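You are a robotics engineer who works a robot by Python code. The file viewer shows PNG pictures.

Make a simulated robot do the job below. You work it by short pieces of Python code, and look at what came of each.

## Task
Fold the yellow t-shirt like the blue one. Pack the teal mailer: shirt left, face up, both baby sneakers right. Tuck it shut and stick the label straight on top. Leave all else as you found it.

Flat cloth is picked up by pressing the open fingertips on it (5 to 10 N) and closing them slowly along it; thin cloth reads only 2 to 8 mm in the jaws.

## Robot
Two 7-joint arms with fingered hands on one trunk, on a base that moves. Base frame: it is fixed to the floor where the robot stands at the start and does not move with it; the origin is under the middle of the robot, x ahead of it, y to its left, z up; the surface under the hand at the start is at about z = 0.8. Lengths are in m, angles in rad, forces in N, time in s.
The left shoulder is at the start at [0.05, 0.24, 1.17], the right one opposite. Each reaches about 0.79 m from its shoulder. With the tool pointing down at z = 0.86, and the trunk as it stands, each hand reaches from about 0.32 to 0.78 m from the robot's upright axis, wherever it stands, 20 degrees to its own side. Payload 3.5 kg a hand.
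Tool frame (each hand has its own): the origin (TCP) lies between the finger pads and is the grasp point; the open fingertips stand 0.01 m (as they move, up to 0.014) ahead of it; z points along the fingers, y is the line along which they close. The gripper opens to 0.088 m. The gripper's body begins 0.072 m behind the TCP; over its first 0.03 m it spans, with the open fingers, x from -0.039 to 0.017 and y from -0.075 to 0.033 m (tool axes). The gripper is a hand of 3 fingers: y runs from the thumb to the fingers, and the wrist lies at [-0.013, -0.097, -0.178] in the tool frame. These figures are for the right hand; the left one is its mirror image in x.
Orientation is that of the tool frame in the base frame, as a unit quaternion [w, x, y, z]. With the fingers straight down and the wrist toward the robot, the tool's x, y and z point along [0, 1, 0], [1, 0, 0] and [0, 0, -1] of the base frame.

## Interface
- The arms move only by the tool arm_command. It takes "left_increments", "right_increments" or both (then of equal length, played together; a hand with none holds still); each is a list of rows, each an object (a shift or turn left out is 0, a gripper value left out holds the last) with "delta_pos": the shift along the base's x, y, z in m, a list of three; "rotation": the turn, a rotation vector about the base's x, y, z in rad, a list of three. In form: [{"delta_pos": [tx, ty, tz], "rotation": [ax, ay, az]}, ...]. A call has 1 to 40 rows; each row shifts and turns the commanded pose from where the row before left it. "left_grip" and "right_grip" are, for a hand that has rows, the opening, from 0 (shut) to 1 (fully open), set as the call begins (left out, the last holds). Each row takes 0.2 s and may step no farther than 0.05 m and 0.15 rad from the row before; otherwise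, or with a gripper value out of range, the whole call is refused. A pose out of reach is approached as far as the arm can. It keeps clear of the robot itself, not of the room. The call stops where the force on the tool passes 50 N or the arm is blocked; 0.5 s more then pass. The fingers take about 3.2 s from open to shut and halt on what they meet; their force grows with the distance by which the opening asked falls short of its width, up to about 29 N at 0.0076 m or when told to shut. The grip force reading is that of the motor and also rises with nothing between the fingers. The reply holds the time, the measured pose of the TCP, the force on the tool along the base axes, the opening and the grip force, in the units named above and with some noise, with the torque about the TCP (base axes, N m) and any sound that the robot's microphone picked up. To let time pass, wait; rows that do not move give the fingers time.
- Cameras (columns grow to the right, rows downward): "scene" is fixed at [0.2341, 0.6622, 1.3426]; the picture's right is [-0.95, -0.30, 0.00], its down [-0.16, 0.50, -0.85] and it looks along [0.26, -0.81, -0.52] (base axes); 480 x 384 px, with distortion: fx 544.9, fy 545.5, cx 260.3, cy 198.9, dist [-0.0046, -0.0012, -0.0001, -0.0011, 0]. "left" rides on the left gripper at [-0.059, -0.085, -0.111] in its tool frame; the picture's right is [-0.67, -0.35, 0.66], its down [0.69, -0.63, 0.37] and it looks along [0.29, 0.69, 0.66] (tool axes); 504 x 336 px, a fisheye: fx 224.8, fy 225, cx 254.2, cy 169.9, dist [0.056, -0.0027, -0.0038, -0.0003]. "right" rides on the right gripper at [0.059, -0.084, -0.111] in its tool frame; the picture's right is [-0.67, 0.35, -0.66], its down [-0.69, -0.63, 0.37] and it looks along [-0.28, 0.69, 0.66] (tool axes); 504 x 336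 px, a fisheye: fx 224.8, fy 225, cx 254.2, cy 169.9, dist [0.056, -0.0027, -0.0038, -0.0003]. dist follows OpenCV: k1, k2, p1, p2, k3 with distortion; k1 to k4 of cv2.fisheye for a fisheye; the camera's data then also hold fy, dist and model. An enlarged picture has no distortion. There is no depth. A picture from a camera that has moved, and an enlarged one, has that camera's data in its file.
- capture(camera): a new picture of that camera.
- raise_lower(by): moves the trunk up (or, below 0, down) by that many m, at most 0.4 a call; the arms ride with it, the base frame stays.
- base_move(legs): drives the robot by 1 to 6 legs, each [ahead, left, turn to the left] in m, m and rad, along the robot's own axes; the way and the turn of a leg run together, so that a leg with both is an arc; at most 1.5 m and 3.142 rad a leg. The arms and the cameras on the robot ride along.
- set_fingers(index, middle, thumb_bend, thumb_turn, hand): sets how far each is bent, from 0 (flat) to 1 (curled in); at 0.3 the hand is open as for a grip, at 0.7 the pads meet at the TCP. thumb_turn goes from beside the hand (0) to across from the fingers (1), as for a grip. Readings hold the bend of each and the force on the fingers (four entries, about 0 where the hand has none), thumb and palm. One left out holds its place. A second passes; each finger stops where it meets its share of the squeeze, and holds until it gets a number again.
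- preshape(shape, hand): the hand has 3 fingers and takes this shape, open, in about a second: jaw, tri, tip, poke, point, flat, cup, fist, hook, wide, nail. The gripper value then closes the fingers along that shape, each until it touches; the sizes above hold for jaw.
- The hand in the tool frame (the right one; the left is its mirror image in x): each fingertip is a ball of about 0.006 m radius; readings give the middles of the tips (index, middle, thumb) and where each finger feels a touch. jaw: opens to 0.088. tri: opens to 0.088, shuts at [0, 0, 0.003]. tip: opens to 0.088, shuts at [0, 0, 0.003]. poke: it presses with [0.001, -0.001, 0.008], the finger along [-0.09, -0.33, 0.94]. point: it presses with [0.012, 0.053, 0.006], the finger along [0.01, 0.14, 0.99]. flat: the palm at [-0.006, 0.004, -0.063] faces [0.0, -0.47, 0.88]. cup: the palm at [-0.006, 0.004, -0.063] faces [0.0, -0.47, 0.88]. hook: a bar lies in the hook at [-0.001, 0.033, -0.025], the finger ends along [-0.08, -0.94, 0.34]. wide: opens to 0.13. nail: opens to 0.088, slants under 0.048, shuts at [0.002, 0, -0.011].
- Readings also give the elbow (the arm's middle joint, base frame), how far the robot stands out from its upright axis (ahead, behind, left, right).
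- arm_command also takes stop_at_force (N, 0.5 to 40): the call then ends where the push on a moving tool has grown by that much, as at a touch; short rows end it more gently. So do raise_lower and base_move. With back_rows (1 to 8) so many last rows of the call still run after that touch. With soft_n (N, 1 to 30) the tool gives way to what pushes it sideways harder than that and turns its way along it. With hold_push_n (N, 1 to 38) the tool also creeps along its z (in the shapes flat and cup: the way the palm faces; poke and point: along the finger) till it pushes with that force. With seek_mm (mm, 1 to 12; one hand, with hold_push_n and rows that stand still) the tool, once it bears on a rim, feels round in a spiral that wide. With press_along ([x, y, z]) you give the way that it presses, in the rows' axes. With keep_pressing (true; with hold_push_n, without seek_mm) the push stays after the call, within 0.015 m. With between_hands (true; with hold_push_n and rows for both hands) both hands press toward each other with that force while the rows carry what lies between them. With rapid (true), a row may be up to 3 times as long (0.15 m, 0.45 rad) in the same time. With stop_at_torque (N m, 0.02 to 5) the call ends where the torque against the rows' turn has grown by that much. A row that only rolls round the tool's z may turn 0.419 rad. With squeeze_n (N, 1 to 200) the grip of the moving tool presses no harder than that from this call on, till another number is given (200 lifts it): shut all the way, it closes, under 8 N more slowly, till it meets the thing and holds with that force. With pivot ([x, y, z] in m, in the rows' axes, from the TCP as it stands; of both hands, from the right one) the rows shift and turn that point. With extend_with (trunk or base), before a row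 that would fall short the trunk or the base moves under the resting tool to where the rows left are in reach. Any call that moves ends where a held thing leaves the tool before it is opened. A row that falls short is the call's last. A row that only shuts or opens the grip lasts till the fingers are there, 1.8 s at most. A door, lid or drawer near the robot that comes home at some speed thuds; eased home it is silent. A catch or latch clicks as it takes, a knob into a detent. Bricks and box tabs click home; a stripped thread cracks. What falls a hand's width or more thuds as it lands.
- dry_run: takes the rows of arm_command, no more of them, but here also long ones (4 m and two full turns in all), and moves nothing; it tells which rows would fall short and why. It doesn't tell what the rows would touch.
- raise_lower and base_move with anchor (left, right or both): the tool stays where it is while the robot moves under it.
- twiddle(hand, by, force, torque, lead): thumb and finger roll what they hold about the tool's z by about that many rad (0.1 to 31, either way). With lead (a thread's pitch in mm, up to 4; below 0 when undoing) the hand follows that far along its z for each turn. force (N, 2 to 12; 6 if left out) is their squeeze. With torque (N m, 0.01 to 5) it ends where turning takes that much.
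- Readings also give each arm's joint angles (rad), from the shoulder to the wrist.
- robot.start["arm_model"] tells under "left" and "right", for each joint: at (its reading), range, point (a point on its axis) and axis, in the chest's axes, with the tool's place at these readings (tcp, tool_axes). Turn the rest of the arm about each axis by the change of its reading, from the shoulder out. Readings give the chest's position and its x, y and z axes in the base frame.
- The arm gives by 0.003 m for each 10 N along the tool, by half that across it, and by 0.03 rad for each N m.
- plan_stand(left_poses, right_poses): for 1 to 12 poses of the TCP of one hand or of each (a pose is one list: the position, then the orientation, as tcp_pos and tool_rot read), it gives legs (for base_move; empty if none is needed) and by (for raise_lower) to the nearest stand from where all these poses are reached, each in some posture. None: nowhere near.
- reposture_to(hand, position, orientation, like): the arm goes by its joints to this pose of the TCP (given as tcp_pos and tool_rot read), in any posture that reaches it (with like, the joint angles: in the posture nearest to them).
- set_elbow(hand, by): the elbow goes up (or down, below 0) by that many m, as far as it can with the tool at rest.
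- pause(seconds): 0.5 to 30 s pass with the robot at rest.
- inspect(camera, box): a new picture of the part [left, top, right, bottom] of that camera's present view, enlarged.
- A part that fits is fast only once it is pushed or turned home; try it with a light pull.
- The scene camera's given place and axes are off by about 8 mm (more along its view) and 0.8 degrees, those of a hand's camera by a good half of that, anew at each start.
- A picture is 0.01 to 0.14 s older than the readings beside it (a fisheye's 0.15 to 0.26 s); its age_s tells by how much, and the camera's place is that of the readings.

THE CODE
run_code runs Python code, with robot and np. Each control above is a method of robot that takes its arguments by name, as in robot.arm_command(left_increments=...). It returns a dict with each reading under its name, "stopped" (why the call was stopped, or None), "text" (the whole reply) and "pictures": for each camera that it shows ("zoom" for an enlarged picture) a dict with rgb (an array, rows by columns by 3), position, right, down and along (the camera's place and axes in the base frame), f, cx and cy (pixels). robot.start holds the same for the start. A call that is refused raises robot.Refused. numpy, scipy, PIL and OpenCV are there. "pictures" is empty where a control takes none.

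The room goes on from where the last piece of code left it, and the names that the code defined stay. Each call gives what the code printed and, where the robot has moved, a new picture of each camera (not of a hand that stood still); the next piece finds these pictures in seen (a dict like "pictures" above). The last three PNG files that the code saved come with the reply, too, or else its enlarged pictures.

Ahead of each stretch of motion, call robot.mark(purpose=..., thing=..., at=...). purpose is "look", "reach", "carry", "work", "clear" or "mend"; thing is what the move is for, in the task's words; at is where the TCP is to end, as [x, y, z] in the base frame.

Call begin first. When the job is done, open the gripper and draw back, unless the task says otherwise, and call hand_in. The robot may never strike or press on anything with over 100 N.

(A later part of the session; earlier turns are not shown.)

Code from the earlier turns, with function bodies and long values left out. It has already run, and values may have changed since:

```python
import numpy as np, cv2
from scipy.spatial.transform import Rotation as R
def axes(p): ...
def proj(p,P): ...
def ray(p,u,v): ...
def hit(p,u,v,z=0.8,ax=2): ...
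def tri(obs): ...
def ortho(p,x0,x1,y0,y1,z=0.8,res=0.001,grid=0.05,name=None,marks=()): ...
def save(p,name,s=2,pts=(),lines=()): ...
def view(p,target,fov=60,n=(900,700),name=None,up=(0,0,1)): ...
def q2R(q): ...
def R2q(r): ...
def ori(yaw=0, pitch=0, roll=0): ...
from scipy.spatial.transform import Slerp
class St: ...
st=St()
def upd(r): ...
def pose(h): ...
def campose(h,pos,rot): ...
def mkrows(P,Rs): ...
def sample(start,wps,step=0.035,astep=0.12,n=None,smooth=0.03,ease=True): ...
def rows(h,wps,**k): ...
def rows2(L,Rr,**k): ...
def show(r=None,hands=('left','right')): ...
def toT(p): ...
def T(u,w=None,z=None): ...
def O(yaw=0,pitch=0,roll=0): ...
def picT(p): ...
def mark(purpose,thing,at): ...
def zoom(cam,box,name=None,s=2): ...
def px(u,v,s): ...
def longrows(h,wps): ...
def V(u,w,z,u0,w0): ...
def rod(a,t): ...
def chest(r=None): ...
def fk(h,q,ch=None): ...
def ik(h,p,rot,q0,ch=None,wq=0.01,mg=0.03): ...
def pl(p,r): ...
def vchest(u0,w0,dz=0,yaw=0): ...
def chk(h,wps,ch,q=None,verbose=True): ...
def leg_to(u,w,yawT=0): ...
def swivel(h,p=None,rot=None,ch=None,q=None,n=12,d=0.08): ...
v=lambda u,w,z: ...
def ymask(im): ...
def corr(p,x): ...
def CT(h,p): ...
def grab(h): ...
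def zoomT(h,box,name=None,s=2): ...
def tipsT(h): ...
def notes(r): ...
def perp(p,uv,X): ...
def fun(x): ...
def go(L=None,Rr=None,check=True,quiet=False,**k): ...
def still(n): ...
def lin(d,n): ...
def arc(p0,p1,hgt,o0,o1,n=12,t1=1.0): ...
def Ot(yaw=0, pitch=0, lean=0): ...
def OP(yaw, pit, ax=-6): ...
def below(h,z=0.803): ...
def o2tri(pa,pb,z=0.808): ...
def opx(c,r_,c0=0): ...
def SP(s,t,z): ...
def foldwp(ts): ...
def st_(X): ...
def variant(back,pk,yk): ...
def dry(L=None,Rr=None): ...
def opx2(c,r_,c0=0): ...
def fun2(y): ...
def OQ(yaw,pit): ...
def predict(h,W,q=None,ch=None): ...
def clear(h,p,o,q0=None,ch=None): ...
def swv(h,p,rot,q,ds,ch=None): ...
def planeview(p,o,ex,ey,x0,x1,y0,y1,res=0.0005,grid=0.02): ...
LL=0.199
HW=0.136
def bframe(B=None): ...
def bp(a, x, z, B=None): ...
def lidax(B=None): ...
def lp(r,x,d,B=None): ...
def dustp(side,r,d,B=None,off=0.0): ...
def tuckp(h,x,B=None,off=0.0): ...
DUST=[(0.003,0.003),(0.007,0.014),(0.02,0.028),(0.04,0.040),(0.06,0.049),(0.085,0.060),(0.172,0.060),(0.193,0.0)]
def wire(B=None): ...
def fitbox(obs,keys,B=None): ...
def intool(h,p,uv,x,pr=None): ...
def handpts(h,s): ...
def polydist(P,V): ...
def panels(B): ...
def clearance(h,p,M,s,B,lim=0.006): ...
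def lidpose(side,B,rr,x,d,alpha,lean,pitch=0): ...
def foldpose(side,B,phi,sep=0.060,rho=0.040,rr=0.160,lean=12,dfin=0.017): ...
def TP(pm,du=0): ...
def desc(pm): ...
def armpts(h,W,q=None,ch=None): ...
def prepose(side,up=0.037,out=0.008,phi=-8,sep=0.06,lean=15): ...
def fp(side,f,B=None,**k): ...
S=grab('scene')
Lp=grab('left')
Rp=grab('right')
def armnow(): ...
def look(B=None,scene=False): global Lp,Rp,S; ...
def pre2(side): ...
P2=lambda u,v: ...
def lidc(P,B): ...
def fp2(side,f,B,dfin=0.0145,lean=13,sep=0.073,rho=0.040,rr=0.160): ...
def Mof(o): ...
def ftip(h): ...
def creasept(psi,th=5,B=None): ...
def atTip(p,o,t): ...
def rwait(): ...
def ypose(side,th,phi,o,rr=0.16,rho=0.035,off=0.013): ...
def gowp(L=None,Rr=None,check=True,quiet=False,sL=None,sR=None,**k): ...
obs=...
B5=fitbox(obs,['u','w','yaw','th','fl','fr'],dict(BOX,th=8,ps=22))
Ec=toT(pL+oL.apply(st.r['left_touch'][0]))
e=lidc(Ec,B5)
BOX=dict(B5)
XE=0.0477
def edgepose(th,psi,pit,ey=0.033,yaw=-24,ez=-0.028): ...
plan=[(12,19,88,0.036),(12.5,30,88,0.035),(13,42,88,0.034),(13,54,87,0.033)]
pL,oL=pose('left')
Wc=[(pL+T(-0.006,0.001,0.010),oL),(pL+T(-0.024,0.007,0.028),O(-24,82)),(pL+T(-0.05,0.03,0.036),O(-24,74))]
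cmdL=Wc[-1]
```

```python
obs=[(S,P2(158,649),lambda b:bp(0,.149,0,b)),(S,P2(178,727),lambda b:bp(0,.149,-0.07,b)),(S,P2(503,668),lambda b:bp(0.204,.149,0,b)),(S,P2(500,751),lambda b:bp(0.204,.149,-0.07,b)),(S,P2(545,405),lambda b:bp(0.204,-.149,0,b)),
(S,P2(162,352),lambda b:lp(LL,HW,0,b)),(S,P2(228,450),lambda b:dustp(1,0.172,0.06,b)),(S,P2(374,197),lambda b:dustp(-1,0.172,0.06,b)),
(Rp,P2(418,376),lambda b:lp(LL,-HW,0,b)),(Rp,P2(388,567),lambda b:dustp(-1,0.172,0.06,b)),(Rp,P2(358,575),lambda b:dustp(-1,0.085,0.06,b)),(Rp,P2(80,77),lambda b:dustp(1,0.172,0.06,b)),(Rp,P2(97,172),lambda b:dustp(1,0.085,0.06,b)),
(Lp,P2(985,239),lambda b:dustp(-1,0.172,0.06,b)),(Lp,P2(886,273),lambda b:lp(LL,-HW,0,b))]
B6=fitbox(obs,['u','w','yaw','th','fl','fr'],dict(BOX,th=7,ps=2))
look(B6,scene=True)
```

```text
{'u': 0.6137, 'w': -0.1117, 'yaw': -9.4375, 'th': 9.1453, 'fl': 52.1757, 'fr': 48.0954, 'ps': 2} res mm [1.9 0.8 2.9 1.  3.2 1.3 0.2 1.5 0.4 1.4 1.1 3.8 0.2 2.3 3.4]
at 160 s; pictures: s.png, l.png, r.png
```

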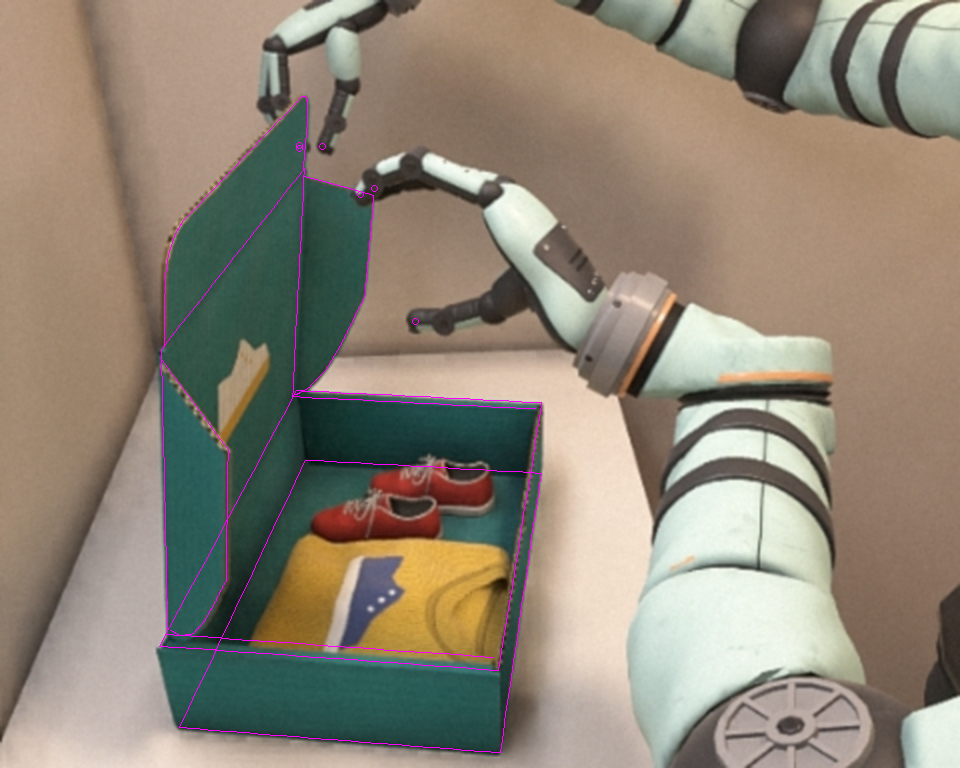

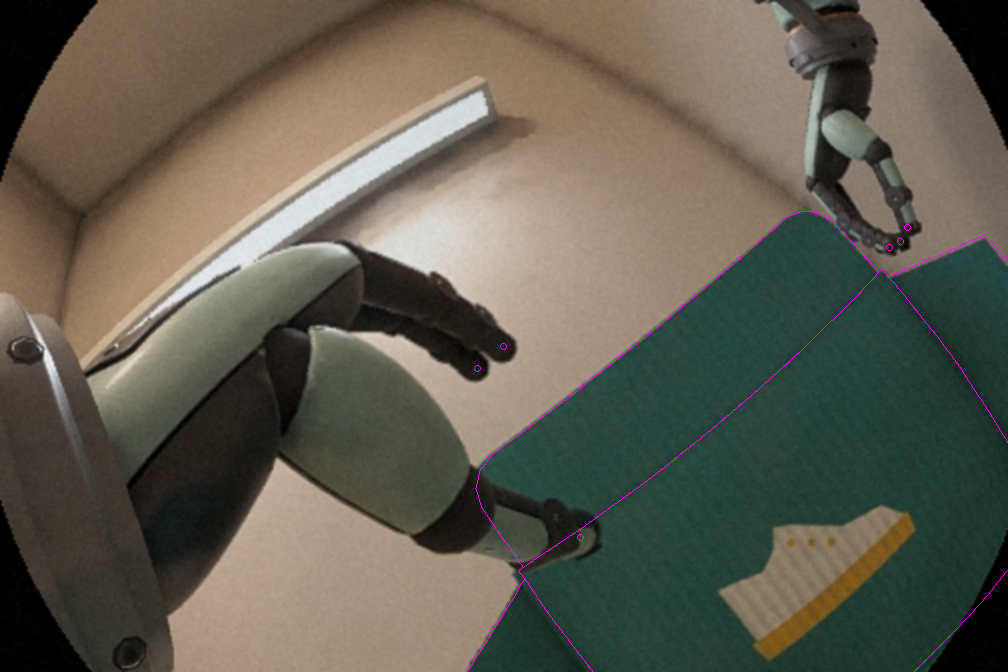

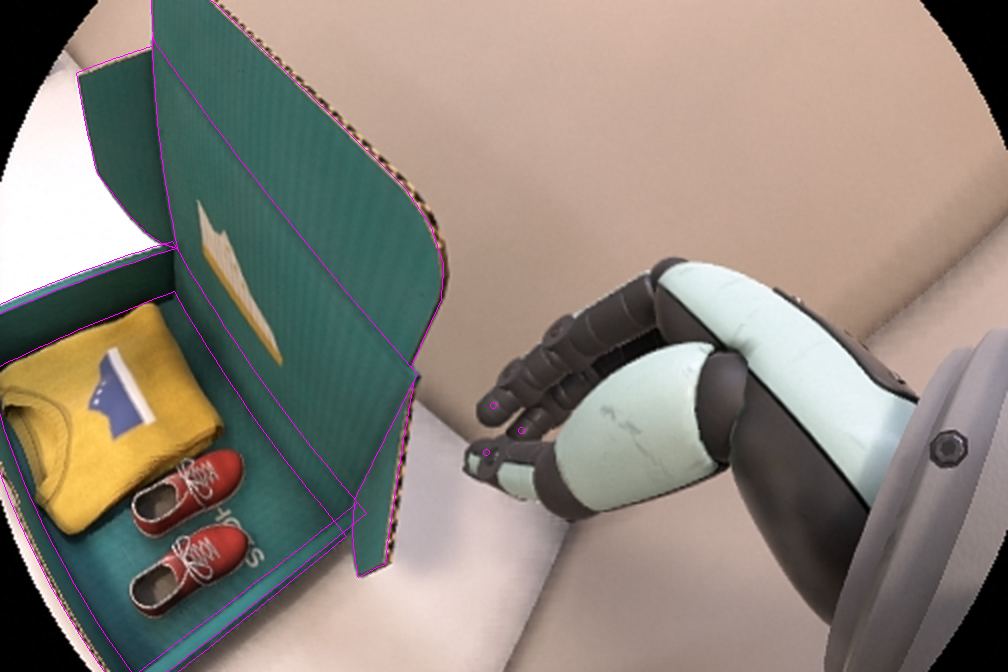

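```python
BOX=dict(B6)
def allpts(h,s): 
    H=handpts(h,s); return np.vstack(list(H.values())),[n for n,P in H.items() for _ in P]
def touchx(side,B,o,rr,d,s=0.0085,gap=0.0):
    # TCP at lid coordinates (rr, ?, d): x at which the hand just touches the side flap from outside
    h='left' if side>0 else 'right'; P,names=allpts(h,s); M=Mof(o); V=[dustp(side,r_,dd,B) for r_,dd in DUST]
    for x in np.arange(0.23,0.11,-0.0005):
        p=lp(rr,side*x,d,B); c=polydist(p+P[:,:3]@M.T,V)-P[:,3]-0.0015
        if c.min()<=gap: return x,names[int(c.argmin())],lidc(p+M@P[int(c.argmin()),:3],B)
    return None
def boxat(t,th,phi):
    B=dict(B6); 
    for k,v in (('u',0.587),('w',-0.096),('yaw',-1.5)): B[k]=B6[k]+(v-B6[k])*t
    B.update(th=th,fl=phi,fr=phi); return B
def oY(side,B,k=1.0):
    return Ot(B['yaw']-18,48,12) if side>0 else Ot(B['yaw']-3+7*(1-k),8,-(9+9*k))
for side in (1,-1):
    for phi,k in ((50,0),(75,0.5),(98,1)):
        B=boxat(0,9,phi); print(side,phi,touchx(side,B,oY(side,B,k),0.157,0.030))
    for t,th in ((0,25),(0.4,45),(1,70)):
        B=boxat(t,th,98); o=oY(side,B); x=touchx(side,B,o,0.157,0.030); print(side,th,x,clearance('left' if side>0 else 'right',lp(0.157,side*x[0],0.03,B),Mof(o),0.0085,B,lim=0.012))
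```

```text
1 50 (np.float64(0.17499999999999996), 'thumbtip', array([0.1501, 0.1759, 0.0353]))
1 75 (np.float64(0.15749999999999995), 'indextip', array([0.1612, 0.1501, 0.0242]))
1 98 (np.float64(0.14749999999999994), 'index', array([0.1764, 0.1417, 0.0213]))
1 25 (np.float64(0.14849999999999994), 'index', array([0.1733, 0.1427, 0.0163])) ['indextip/dustL 1', 'index/lid 8', 'index/tuck 12', 'index/dustL -0', 'thumbtip/dustL 10']
1 45 (np.float64(0.14899999999999994), 'index', array([0.1676, 0.1432, 0.0116])) ['indextip/dustL 1', 'index/lid 3', 'index/tuck 10', 'index/dustL -0', 'thumbtip/dustL 11']
1 70 (np.float64(0.14949999999999994), 'index', array([0.1588, 0.1437, 0.0088])) ['indextip/dustL 2', 'index/lid 1', 'index/dustL -0', 'thumbtip/dustL 12', 'thumbtip/wallL 10']
-1 50 (np.float64(0.17949999999999997), 'thumb', array([ 0.1708, -0.1832,  0.0497]))
-1 75 (np.float64(0.15549999999999994), 'thumb', array([ 0.1706, -0.1589,  0.0499]))
-1 98 (np.float64(0.14549999999999993), 'indextip', array([ 0.1555, -0.1403,  0.0212]))
-1 25 (np.float64(0.14549999999999993), 'index', array([ 0.1595, -0.1436,  0.0082])) ['indextip/dustR -0', 'index/lid 1', 'index/dustR -0', 'thumbtip/dustR 6', 'thumb/dustR 9']
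-1 45 (np.float64(0.14549999999999993), 'index', array([ 0.1519, -0.1436,  0.0086])) ['indextip/dustR 0', 'index/lid 1', 'index/dustR -0', 'thumbtip/dustR 6', 'thumb/dustR 8']
-1 70 (np.float64(0.14499999999999993), 'index', array([ 0.1434, -0.1431,  0.0128])) ['indextip/dustR 0', 'index/lid 1', 'index/dustR -0', 'thumbtip/dustR 5', 'thumb/lid 11', 'thumb/dustR 6']
at 160 s; pictures: none, as the robot has not moved
```

```python
def oY(side,B,k=1.0):
    return Ot(B['yaw']+2,45,30) if side>0 else Ot(B['yaw']-12+10*(1-k),8+0.15*max(B['th']-9,0),-(12+9*k))
def itip(side): return np.array([-0.005*side,0.0085,0.003])
def ypose(side,B,k=1.0,rr=0.160,d=0.033,x=None):
    o=oY(side,B,k)
    p=dustp(side,rr,d,B,off=0.0075) if x is None else lp(rr,side*x,d,B)
    return atTip(p,o,itip(side))
def chk(side,w,B,s=0.0085,lim=0.010): return clearance('left' if side>0 else 'right',toT(w[0]),Mof(w[1]),s,B,lim=lim)
Y={}
for side,h in ((1,'left'),(-1,'right')):
    B=boxat(0,9.1,50)
    seq=[(ypose(side,B,0,x=0.192),B),(ypose(side,B,0.5,x=0.160),dict(B,fl=68,fr=68))]
    for t,th in ((0,9.1),(0,17),(0,25),(0.2,35),(0.45,45),(0.7,57),(1,70)):
        B=boxat(t,th,98); seq.append((ypose(side,B),B))
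    for w,B in seq: print(h,np.round(toT(w[0]),3),chk(side,w,B))
    print(armpts(h,[w for w,B in seq])[0]); Y[h]=[w for w,B in seq]
```

```text
left [0.583 0.094 1.018] []
left [0.578 0.062 1.018] ['indextip/dustL 2', 'index/dustL 7', 'thumbtip/dustL 1', 'thumb/dustL 6']
left [0.573 0.041 1.018] ['indextip/dustL -0', 'index/dustL 3', 'thumbtip/dustL 6']
left [0.553 0.045 1.008] ['indextip/dustL -0', 'index/dustL 3', 'thumbtip/dustL 6']
left [0.534 0.048 0.996] ['indextip/dustL 0', 'index/dustL 2', 'thumbtip/dustL 6']
left [0.504 0.052 0.977] ['indextip/dustL 0', 'index/dustL 2', 'thumbtip/dustL 6']
left [0.474 0.054 0.954] ['indextip/dustL 0', 'index/dustL 2', 'thumbtip/dustL 6']
left [0.446 0.054 0.924] ['indextip/dustL 0', 'index/lid 9', 'index/dustL 1', 'thumbtip/dustL 6']
left [0.423 0.053 0.888] ['indextip/dustL -0', 'index/lid 7', 'index/dustL 1', 'thumbtip/dustL 6', 'thumbtip/wallL 2', 'thumb/front 6', 'thumb/wallL 3']
[[ 0.37   0.49   1.116  0.405  0.215  1.741 -0.014 -1.096  0.011  0.   ]
 [ 0.374  0.461  1.112  0.375  0.184  1.679  0.014 -1.133  0.002  0.   ]
 [ 0.375  0.442  1.109  0.354  0.163  1.634  0.029 -1.155  0.001  0.   ]
 [ 0.371  0.448  1.097  0.358  0.166  1.704  0.021 -1.224  0.002  0.   ]
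 [ 0.367  0.452  1.084  0.361  0.169  1.758  0.    -1.283  0.002  0.   ]
 [ 0.356  0.452  1.058  0.36   0.169  1.829 -0.022 -1.415  0.003  0.   ]
 [ 0.342  0.448  1.029  0.355  0.165  1.866 -0.061 -1.538  0.003  0.   ]
 [ 0.323  0.441  0.999  0.348  0.16   1.854 -0.129 -1.631  0.002  0.   ]
 [ 0.3    0.43   0.971  0.338  0.151  1.789 -0.207 -1.7    0.003  0.   ]]
right [ 0.515 -0.295  1.024] []
right [ 0.52  -0.263  1.024] ['indextip/dustR 2', 'index/dustR 9', 'thumbtip/dustR -2', 'thumb/dustR 1']
right [ 0.523 -0.241  1.023] ['indextip/dustR -0', 'index/dustR 2', 'thumbtip/dustR 3', 'thumb/dustR 7']
right [ 0.503 -0.238  1.014] ['indextip/dustR -0', 'index/lid 10', 'index/dustR 2', 'thumbtip/dustR 3', 'thumb/dustR 7']
right [ 0.484 -0.235  1.001] ['indextip/dustR -0', 'index/lid 8', 'index/dustR 2', 'thumbtip/dustR 3', 'thumb/dustR 8']
right [ 0.461 -0.232  0.982] ['indextip/dustR 0', 'index/lid 6', 'index/dustR 2', 'thumbtip/dustR 3', 'thumb/dustR 8']
right [ 0.441 -0.232  0.959] ['indextip/dustR 0', 'index/lid 5', 'index/dustR 2', 'thumbtip/dustR 3', 'thumb/dustR 9']
right [ 0.424 -0.232  0.929] ['indextip/dustR -0', 'index/lid 5', 'index/dustR 1', 'thumbtip/dustR 3', 'thumb/dustR 9']
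right [ 0.412 -0.234  0.892] ['indextip/dustR 0', 'index/lid 4', 'index/dustR 1', 'thumbtip/dustR 3', 'thumb/dustR 8']
[[ 0.12  -0.332  1.078 -0.347 -0.32   1.741  1.57  -1.371  0.021  0.   ]
 [ 0.124 -0.329  1.071 -0.334 -0.289  1.832  1.489 -1.373  0.005  0.   ]
 [ 0.125 -0.325  1.062 -0.324 -0.268  1.9    1.415 -1.376  0.004  0.   ]
 [ 0.103 -0.325  1.051 -0.322 -0.264  1.987  1.373 -1.357  0.004  0.   ]
 [ 0.08  -0.321  1.037 -0.318 -0.26   2.062  1.322 -1.333  0.003  0.   ]
 [ 0.051 -0.312  1.019 -0.312 -0.26   2.127  1.279 -1.273  0.004  0.   ]
 [ 0.023 -0.299  1.002 -0.304 -0.263  2.16   1.246 -1.188  0.004  0.   ]
 [-0.005 -0.281  0.986 -0.293 -0.268  2.16   1.21  -1.067  0.005  0.   ]
 [-0.026 -0.265  0.974 -0.283 -0.275  2.107  1.21  -0.918  0.007  0.   ]]
at 160 s; pictures: none, as the robot has not moved
```

```python
B=boxat(0,9.1,50)
p0,o0=pose('left'); mid=Slerp([0,1],R.concatenate([o0,Y['left'][0][1]]))
Lw=[(T(lp(0.185,0.185,0.095,B)),mid(0.55)),(T(lp(0.165,0.205,0.058,B)),mid(0.9)),Y['left'][0]]
p1,o1=pose('right'); midR=Slerp([0,1],R.concatenate([o1,Y['right'][0][1]]))
Rw=[(T(lp(0.200,-0.197,0.032,B)),midR(0.6)),Y['right'][0]]
n=11
P,Q=sample(pose('left'),Lw,n=n); print([clearance('left',toT(p),Mof(o),max(0.0085,0.038-0.0027*i),B,lim=0.008) for i,(p,o) in enumerate(zip(P,Q))])
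P,Q=sample(pose('right'),Rw,n=n); print([clearance('right',toT(p),Mof(o),0.0085,B,lim=0.008) for p,o in zip(P,Q)])
outR=armpts('right',list(zip(P,Q)))[0]; print(outR[:,[1,3,4]].min(0))
mark('reach','side flaps of the mailer',Y['right'][0][0])
r=go(Lw,Rw,n=n,left_grip=0.045); armnow()
print(st.r['left_fingertips'],st.r['right_fingertips'])
look(B,scene=True)
```

```text
[[], [], [], [], [], [], [], [], [], [], [], []]
[[], [], [], [], [], [], [], [], [], [], [], []]
[-0.342 -0.359 -0.348]
t 162.5 stopped None base [-0.0533, 0.1882, 0.362] trunk [-0.249, 0.205]
  left T [0.5823 0.0944 1.0189] yaw/pitch/roll [-29.4  49.4 -20.9] F [-1.7 -0.4  4.1] w 0.0033 gf 0.0 ff [0.1, 0.0, 0.0, 0.0, 0.0, 0.1] elbT [0.371 0.493 1.123]
  right T [ 0.515  -0.2947  1.0254] yaw/pitch/roll [-9.9  7.8 12.1] F [-0.1 -1.  -0.1] w 0.005 gf 0.0 ff [0.1, 0.1, 0.0, 0.0, 0.0, 0.0] elbT [ 0.108 -0.337  1.11 ]
NOTES ["left joints allow a turn about the tool's z of: [1.047, -1.571]", "right joints allow a turn about the tool's z of: [1.571, -1.745]", 'stops so far: 1']
left q [ 1.41   0.567 -1.461  1.752 -0.003 -1.127  2.466] elbow/fore/wrist [0.372 0.489 1.124] [0.406 0.404 1.098] [0.421 0.215 1.056]
right q [ 0.178  1.347  0.197  1.74   1.609 -1.243  0.794] elbow/fore/wrist [ 0.109 -0.341  1.108] [ 0.202 -0.353  1.129] [ 0.385 -0.321  1.183]
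[[-0.0052, 0.0076, 0.0037], [0.0086, 0.0065, 0.0023], [-0.0002, -0.0082, 0.0023]] [[0.0049, 0.0083, 0.0031], [-0.0085, 0.0078, 0.0019], [0.0001, -0.0086, 0.0019]]
at 162 s; pictures: scene, right, left, s.png, l.png, r.png
```

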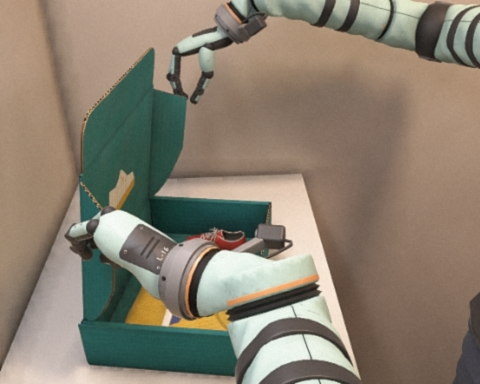

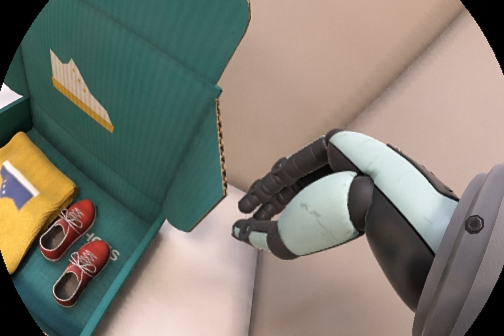

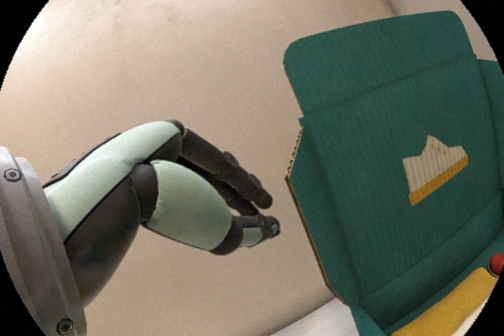

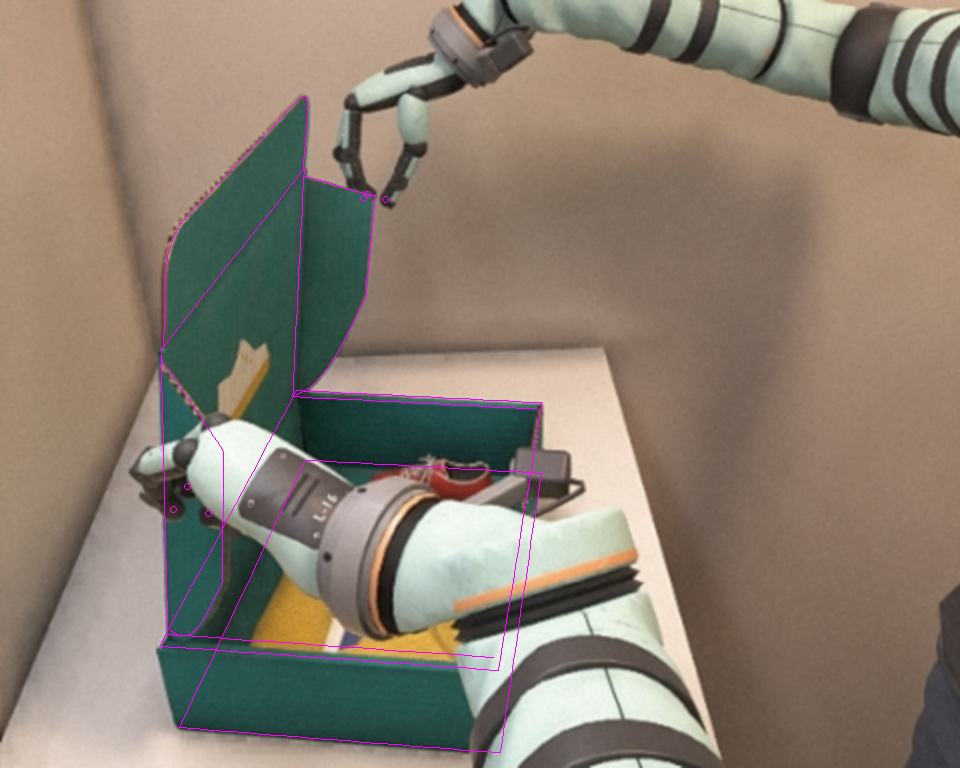

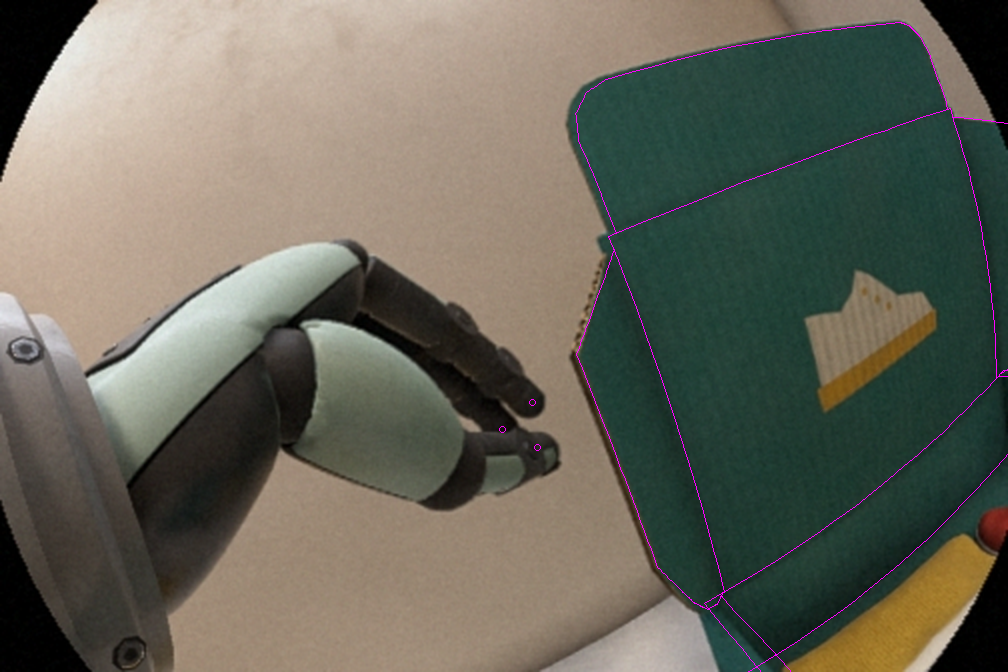

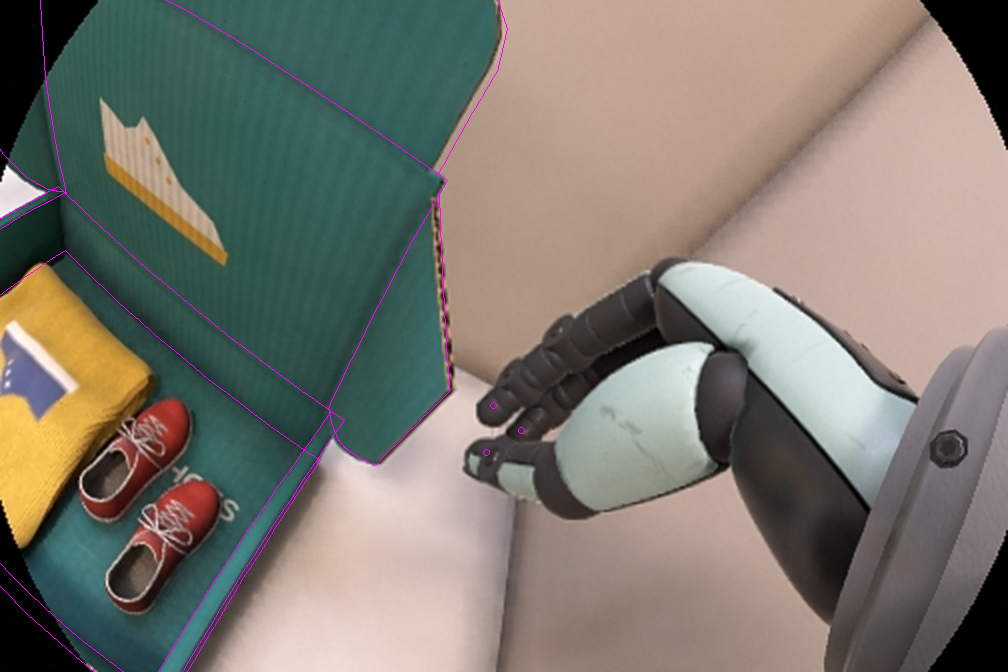

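```python
Wd={}
for side,h in ((1,'left'),(-1,'right')):
    Wd[h]=[ypose(side,boxat(0,9.1,f),k,d=0.034) for f,k in ((38,0.1),(52,0.3),(68,0.6),(84,0.85),(98,1))]
    print([chk(side,w,boxat(0,9.1,max(f,50)),lim=0.003) for w,f in zip(Wd[h],(38,52,68,84,98))])
mark('work','side flaps of the mailer',Wd['right'][-1][0])
r=gowp(Wd['left'],Wd['right']); cmdL,cmdR=Wd['left'][-1],Wd['right'][-1]
print(st.r['left_touch'],st.r['right_touch']); armnow()
look(boxat(0,9.1,98),scene=True)
```

```text
[['thumbtip/dustL 1', 'thumb/dustL -5'], ['indextip/dustL 0', 'thumbtip/dustL -5', 'thumb/dustL -4'], ['indextip/dustL 0', 'thumbtip/dustL -1', 'thumb/dustL 0'], ['indextip/dustL 0', 'thumbtip/dustL 3'], ['indextip/dustL 0', 'index/dustL 3']]
[['thumbtip/dustR -1', 'thumb/dustR -6'], ['indextip/dustR 0', 'thumbtip/dustR -8', 'thumb/dustR -3'], ['indextip/dustR 0', 'thumbtip/dustR -5', 'thumb/dustR -5'], ['indextip/dustR 0', 'thumbtip/dustR -0', 'thumb/dustR 1'], ['indextip/dustR -0', 'index/dustR 2']]
t 164.0 stopped None base [-0.0533, 0.1883, 0.362] trunk [-0.249, 0.205]
  left T [0.5728 0.0434 1.018 ] yaw/pitch/roll [-29.8  49.3 -20.4] F [-0.4  5.4  3.5] w 0.0027 gf 0.0 ff [6.0, 0.0, 0.0, 0.0, 0.0, 0.1] elbT [0.375 0.445 1.114]
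  right T [ 0.522  -0.2415  1.0235] yaw/pitch/roll [-18.4   8.7  20.4] F [-1.  -5.9  0.3] w 0.0045 gf 0.0 ff [5.2, 0.1, 0.1, 0.1, 0.0, 0.0] elbT [ 0.111 -0.335  1.101]
NOTES ["left joints allow a turn about the tool's z of: [1.047, -1.396]", "right joints allow a turn about the tool's z of: [1.396, -2.094]", 'stops so far: 1']
[[-0.0079, 0.0079, 0.01], None, None] [[0.0083, 0.0093, 0.0086], None, None]
left q [ 1.426  0.408 -1.442  1.646  0.038 -1.175  2.428] elbow/fore/wrist [0.375 0.443 1.115] [0.406 0.355 1.091] [0.411 0.164 1.056]
right q [ 0.192  1.318  0.133  1.906  1.417 -1.218  1.21 ] elbow/fore/wrist [ 0.112 -0.338  1.099] [ 0.206 -0.333  1.119] [ 0.381 -0.268  1.172]
at 164 s; pictures: scene, right, left, s.png, l.png, r.png
```

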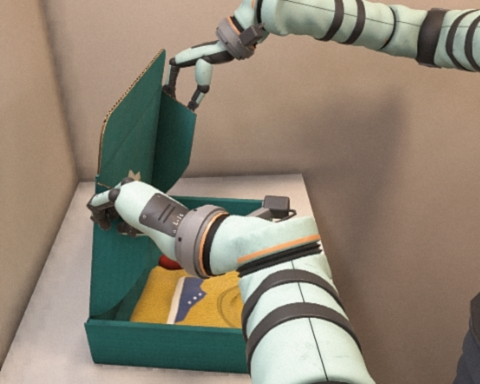

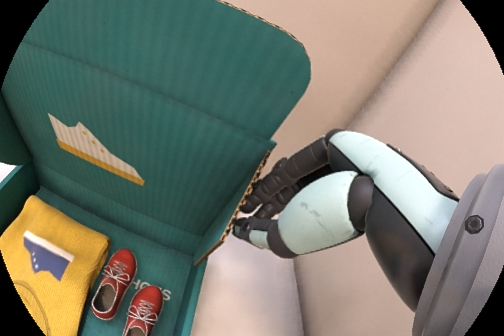

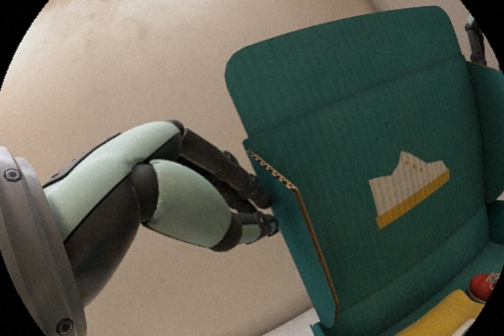

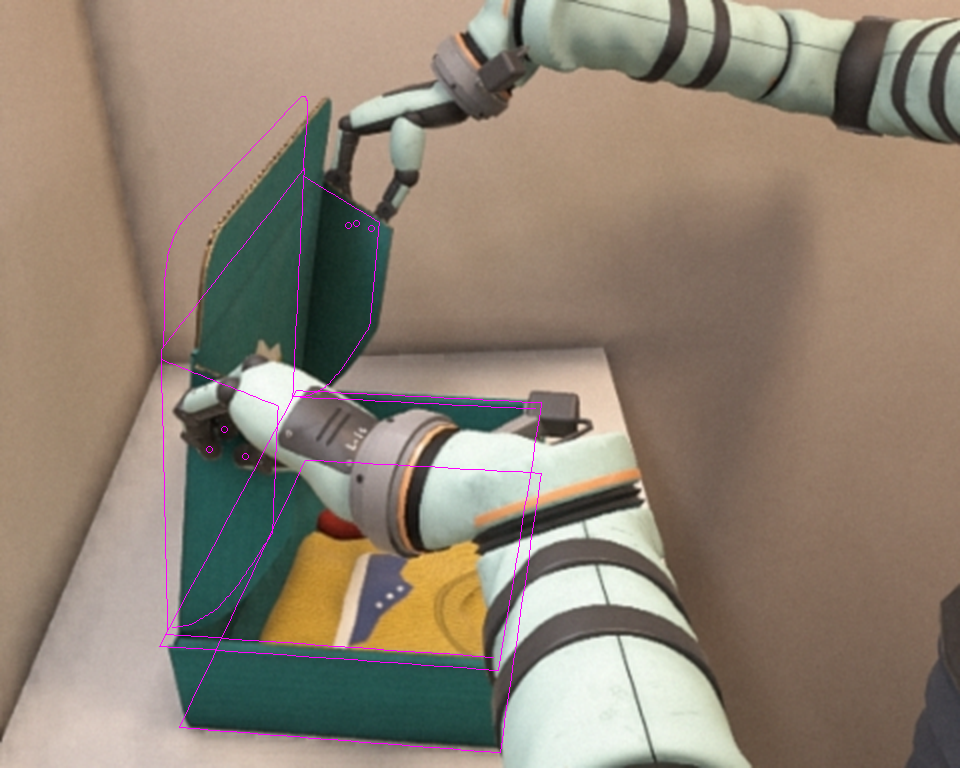

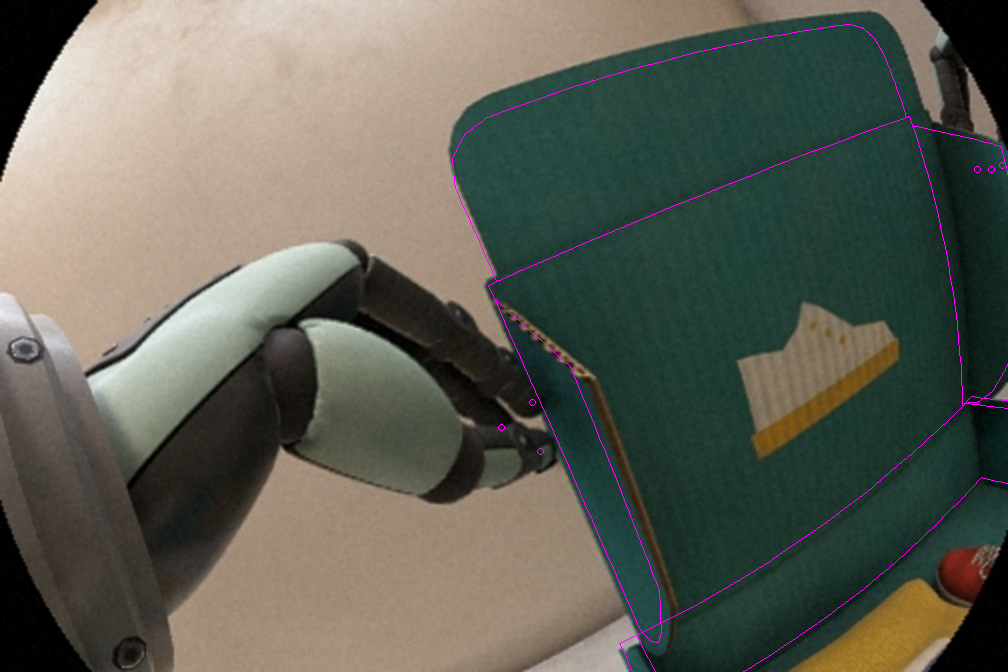

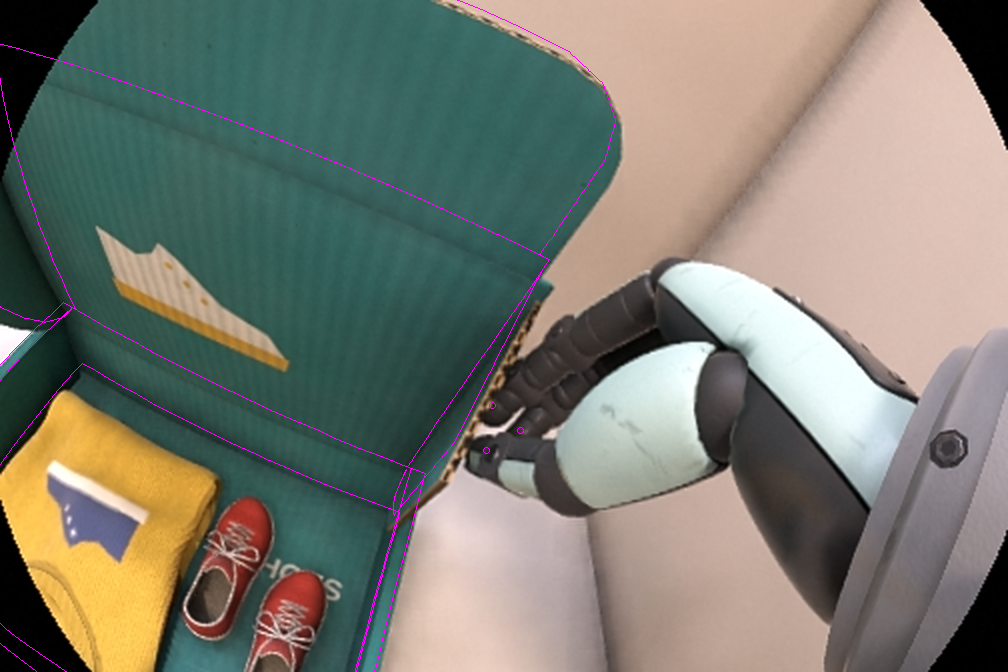

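```python
obs=[(S,P2(168,645),lambda b:bp(0,.149,0,b)),(S,P2(188,722),lambda b:bp(0,.149,-0.07,b)),(S,P2(193,352),lambda b:lp(LL,HW,0,b)),(S,P2(392,224),lambda b:dustp(-1,0.172,0.06,b)),
(Lp,P2(489,280),lambda b:lp(LL,HW,0,b)),(Lp,P2(590,379),lambda b:dustp(1,0.172,0.06,b)),(Lp,P2(675,610),lambda b:dustp(1,0.085,0.06,b)),(Lp,P2(927,111),lambda b:lp(LL,-HW,0,b)),
(Rp,P2(550,285),lambda b:lp(LL,-HW,0,b)),(Rp,P2(466,447),lambda b:dustp(-1,0.172,0.06,b)),(Rp,P2(398,522),lambda b:dustp(-1,0.085,0.06,b)),(Rp,P2(70,309),lambda b:lp(0.002,HW,0,b))]
B7=fitbox(obs,['u','w','yaw','th','fl','fr'],boxat(0,12,92))
print(lidc(tipsT('left'),B7),lidc(tipsT('right'),B7))
look(B7,scene=True)
Zr=zoomT('right',[160,190,270,300],'zr.png',2); save(Zr,'r.png',2,lines=wire(B7))
```

```text
{'u': 0.6116, 'w': -0.1132, 'yaw': -8.122, 'th': 11.704, 'fl': 95.6564, 'fr': 98.2384, 'ps': 2} res mm [0.7 2.5 1.7 2.8 2.9 0.8 0.5 4.1 2.3 7.4 1.  2.6]
[[0.1599 0.1432 0.0227]
 [0.1551 0.1561 0.019 ]
 [0.1489 0.1478 0.0359]] [[ 0.1617 -0.1361  0.0289]
 [ 0.1588 -0.1487  0.0325]
 [ 0.1627 -0.1374  0.0456]]
at 164 s; pictures: l.png, zr.png, r.png
```

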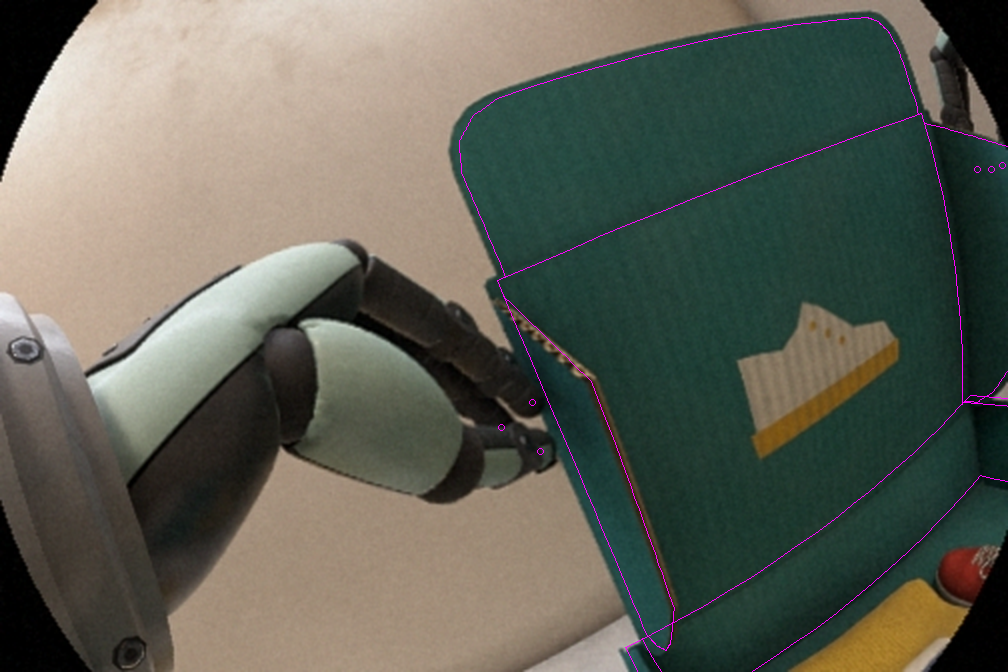

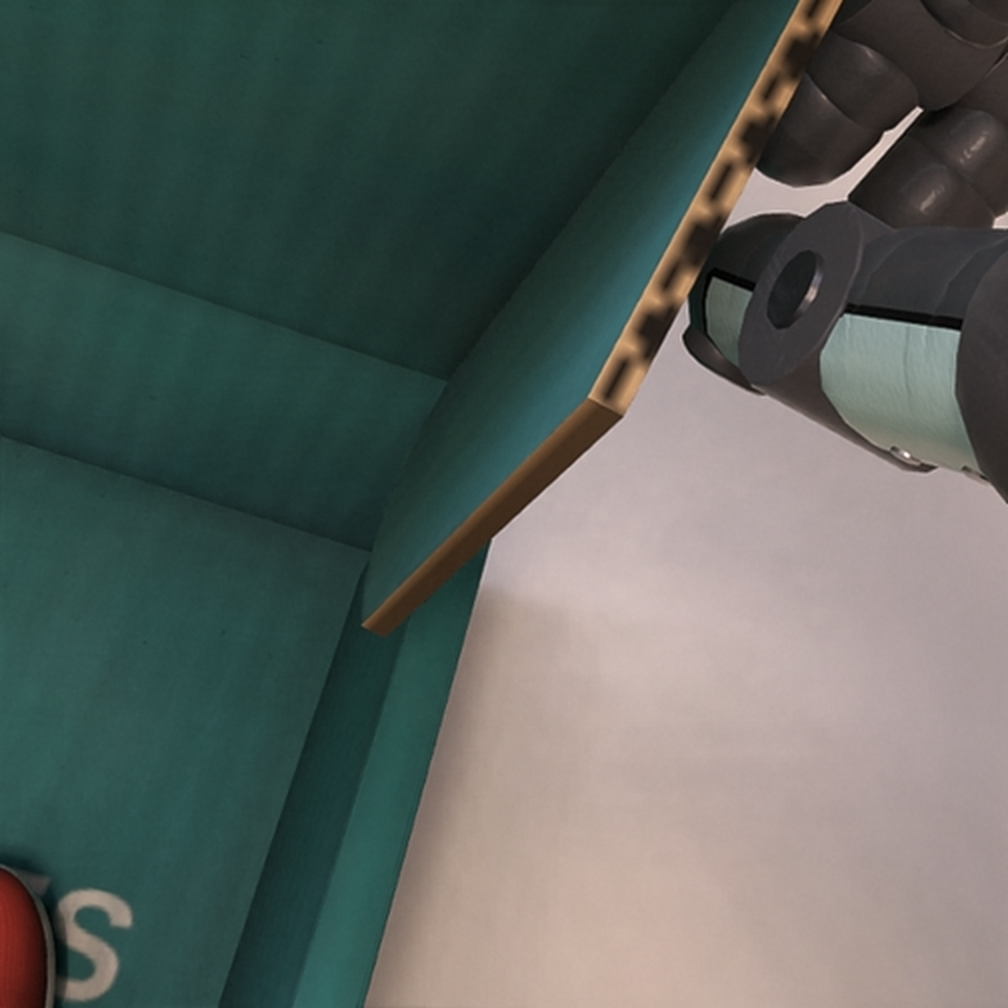

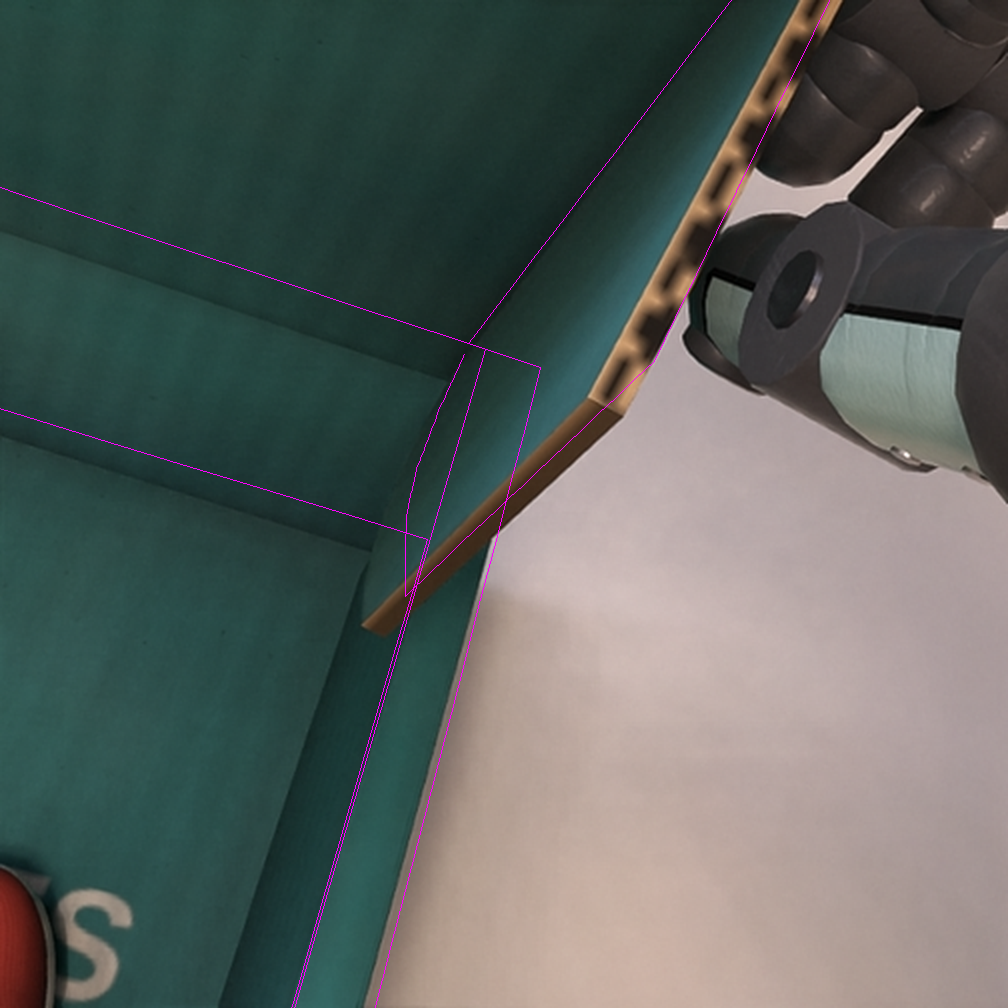

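```python
obs2=[o_ for i,o_ in enumerate(obs) if i not in (9,10)]+[(Zr,P2(606,408),lambda b:dustp(-1,0.172,0.06,b)),(Zr,P2(374,631),lambda b:dustp(-1,0.085,0.06,b)),(Zr,P2(445,380),lambda b:lp(0,-HW+0.002,0.002,b)),(Zr,P2(371,551),lambda b:bp(0.003,-0.139,-0.067,b))]
B7=fitbox(obs2,['u','w','yaw','th','fl','fr'],B7)
print(lidc(tipsT('left'),B7),lidc(tipsT('right'),B7))
save(Zr,'r.png',2,lines=wire(B7))
Zl=zoomT('left',[230,120,420,336],'zl.png',2); save(Zl,'zl.png',2,lines=wire(B7))
```

```text
{'u': 0.6094, 'w': -0.1126, 'yaw': -9.0211, 'th': 11.707, 'fl': 97.1808, 'fr': 98.7543, 'ps': 2} res mm [0.5 2.6 1.8 2.9 2.2 0.8 0.4 0.6 0.3 2.5 0.5 0.3 1.1 0.6]
[[0.1599 0.1421 0.0227]
 [0.1552 0.1551 0.0192]
 [0.1489 0.1465 0.0359]] [[ 0.1608 -0.1373  0.0245]
 [ 0.1578 -0.15    0.028 ]
 [ 0.1618 -0.1389  0.0412]]
at 164 s; pictures: r.png, zl.png
```

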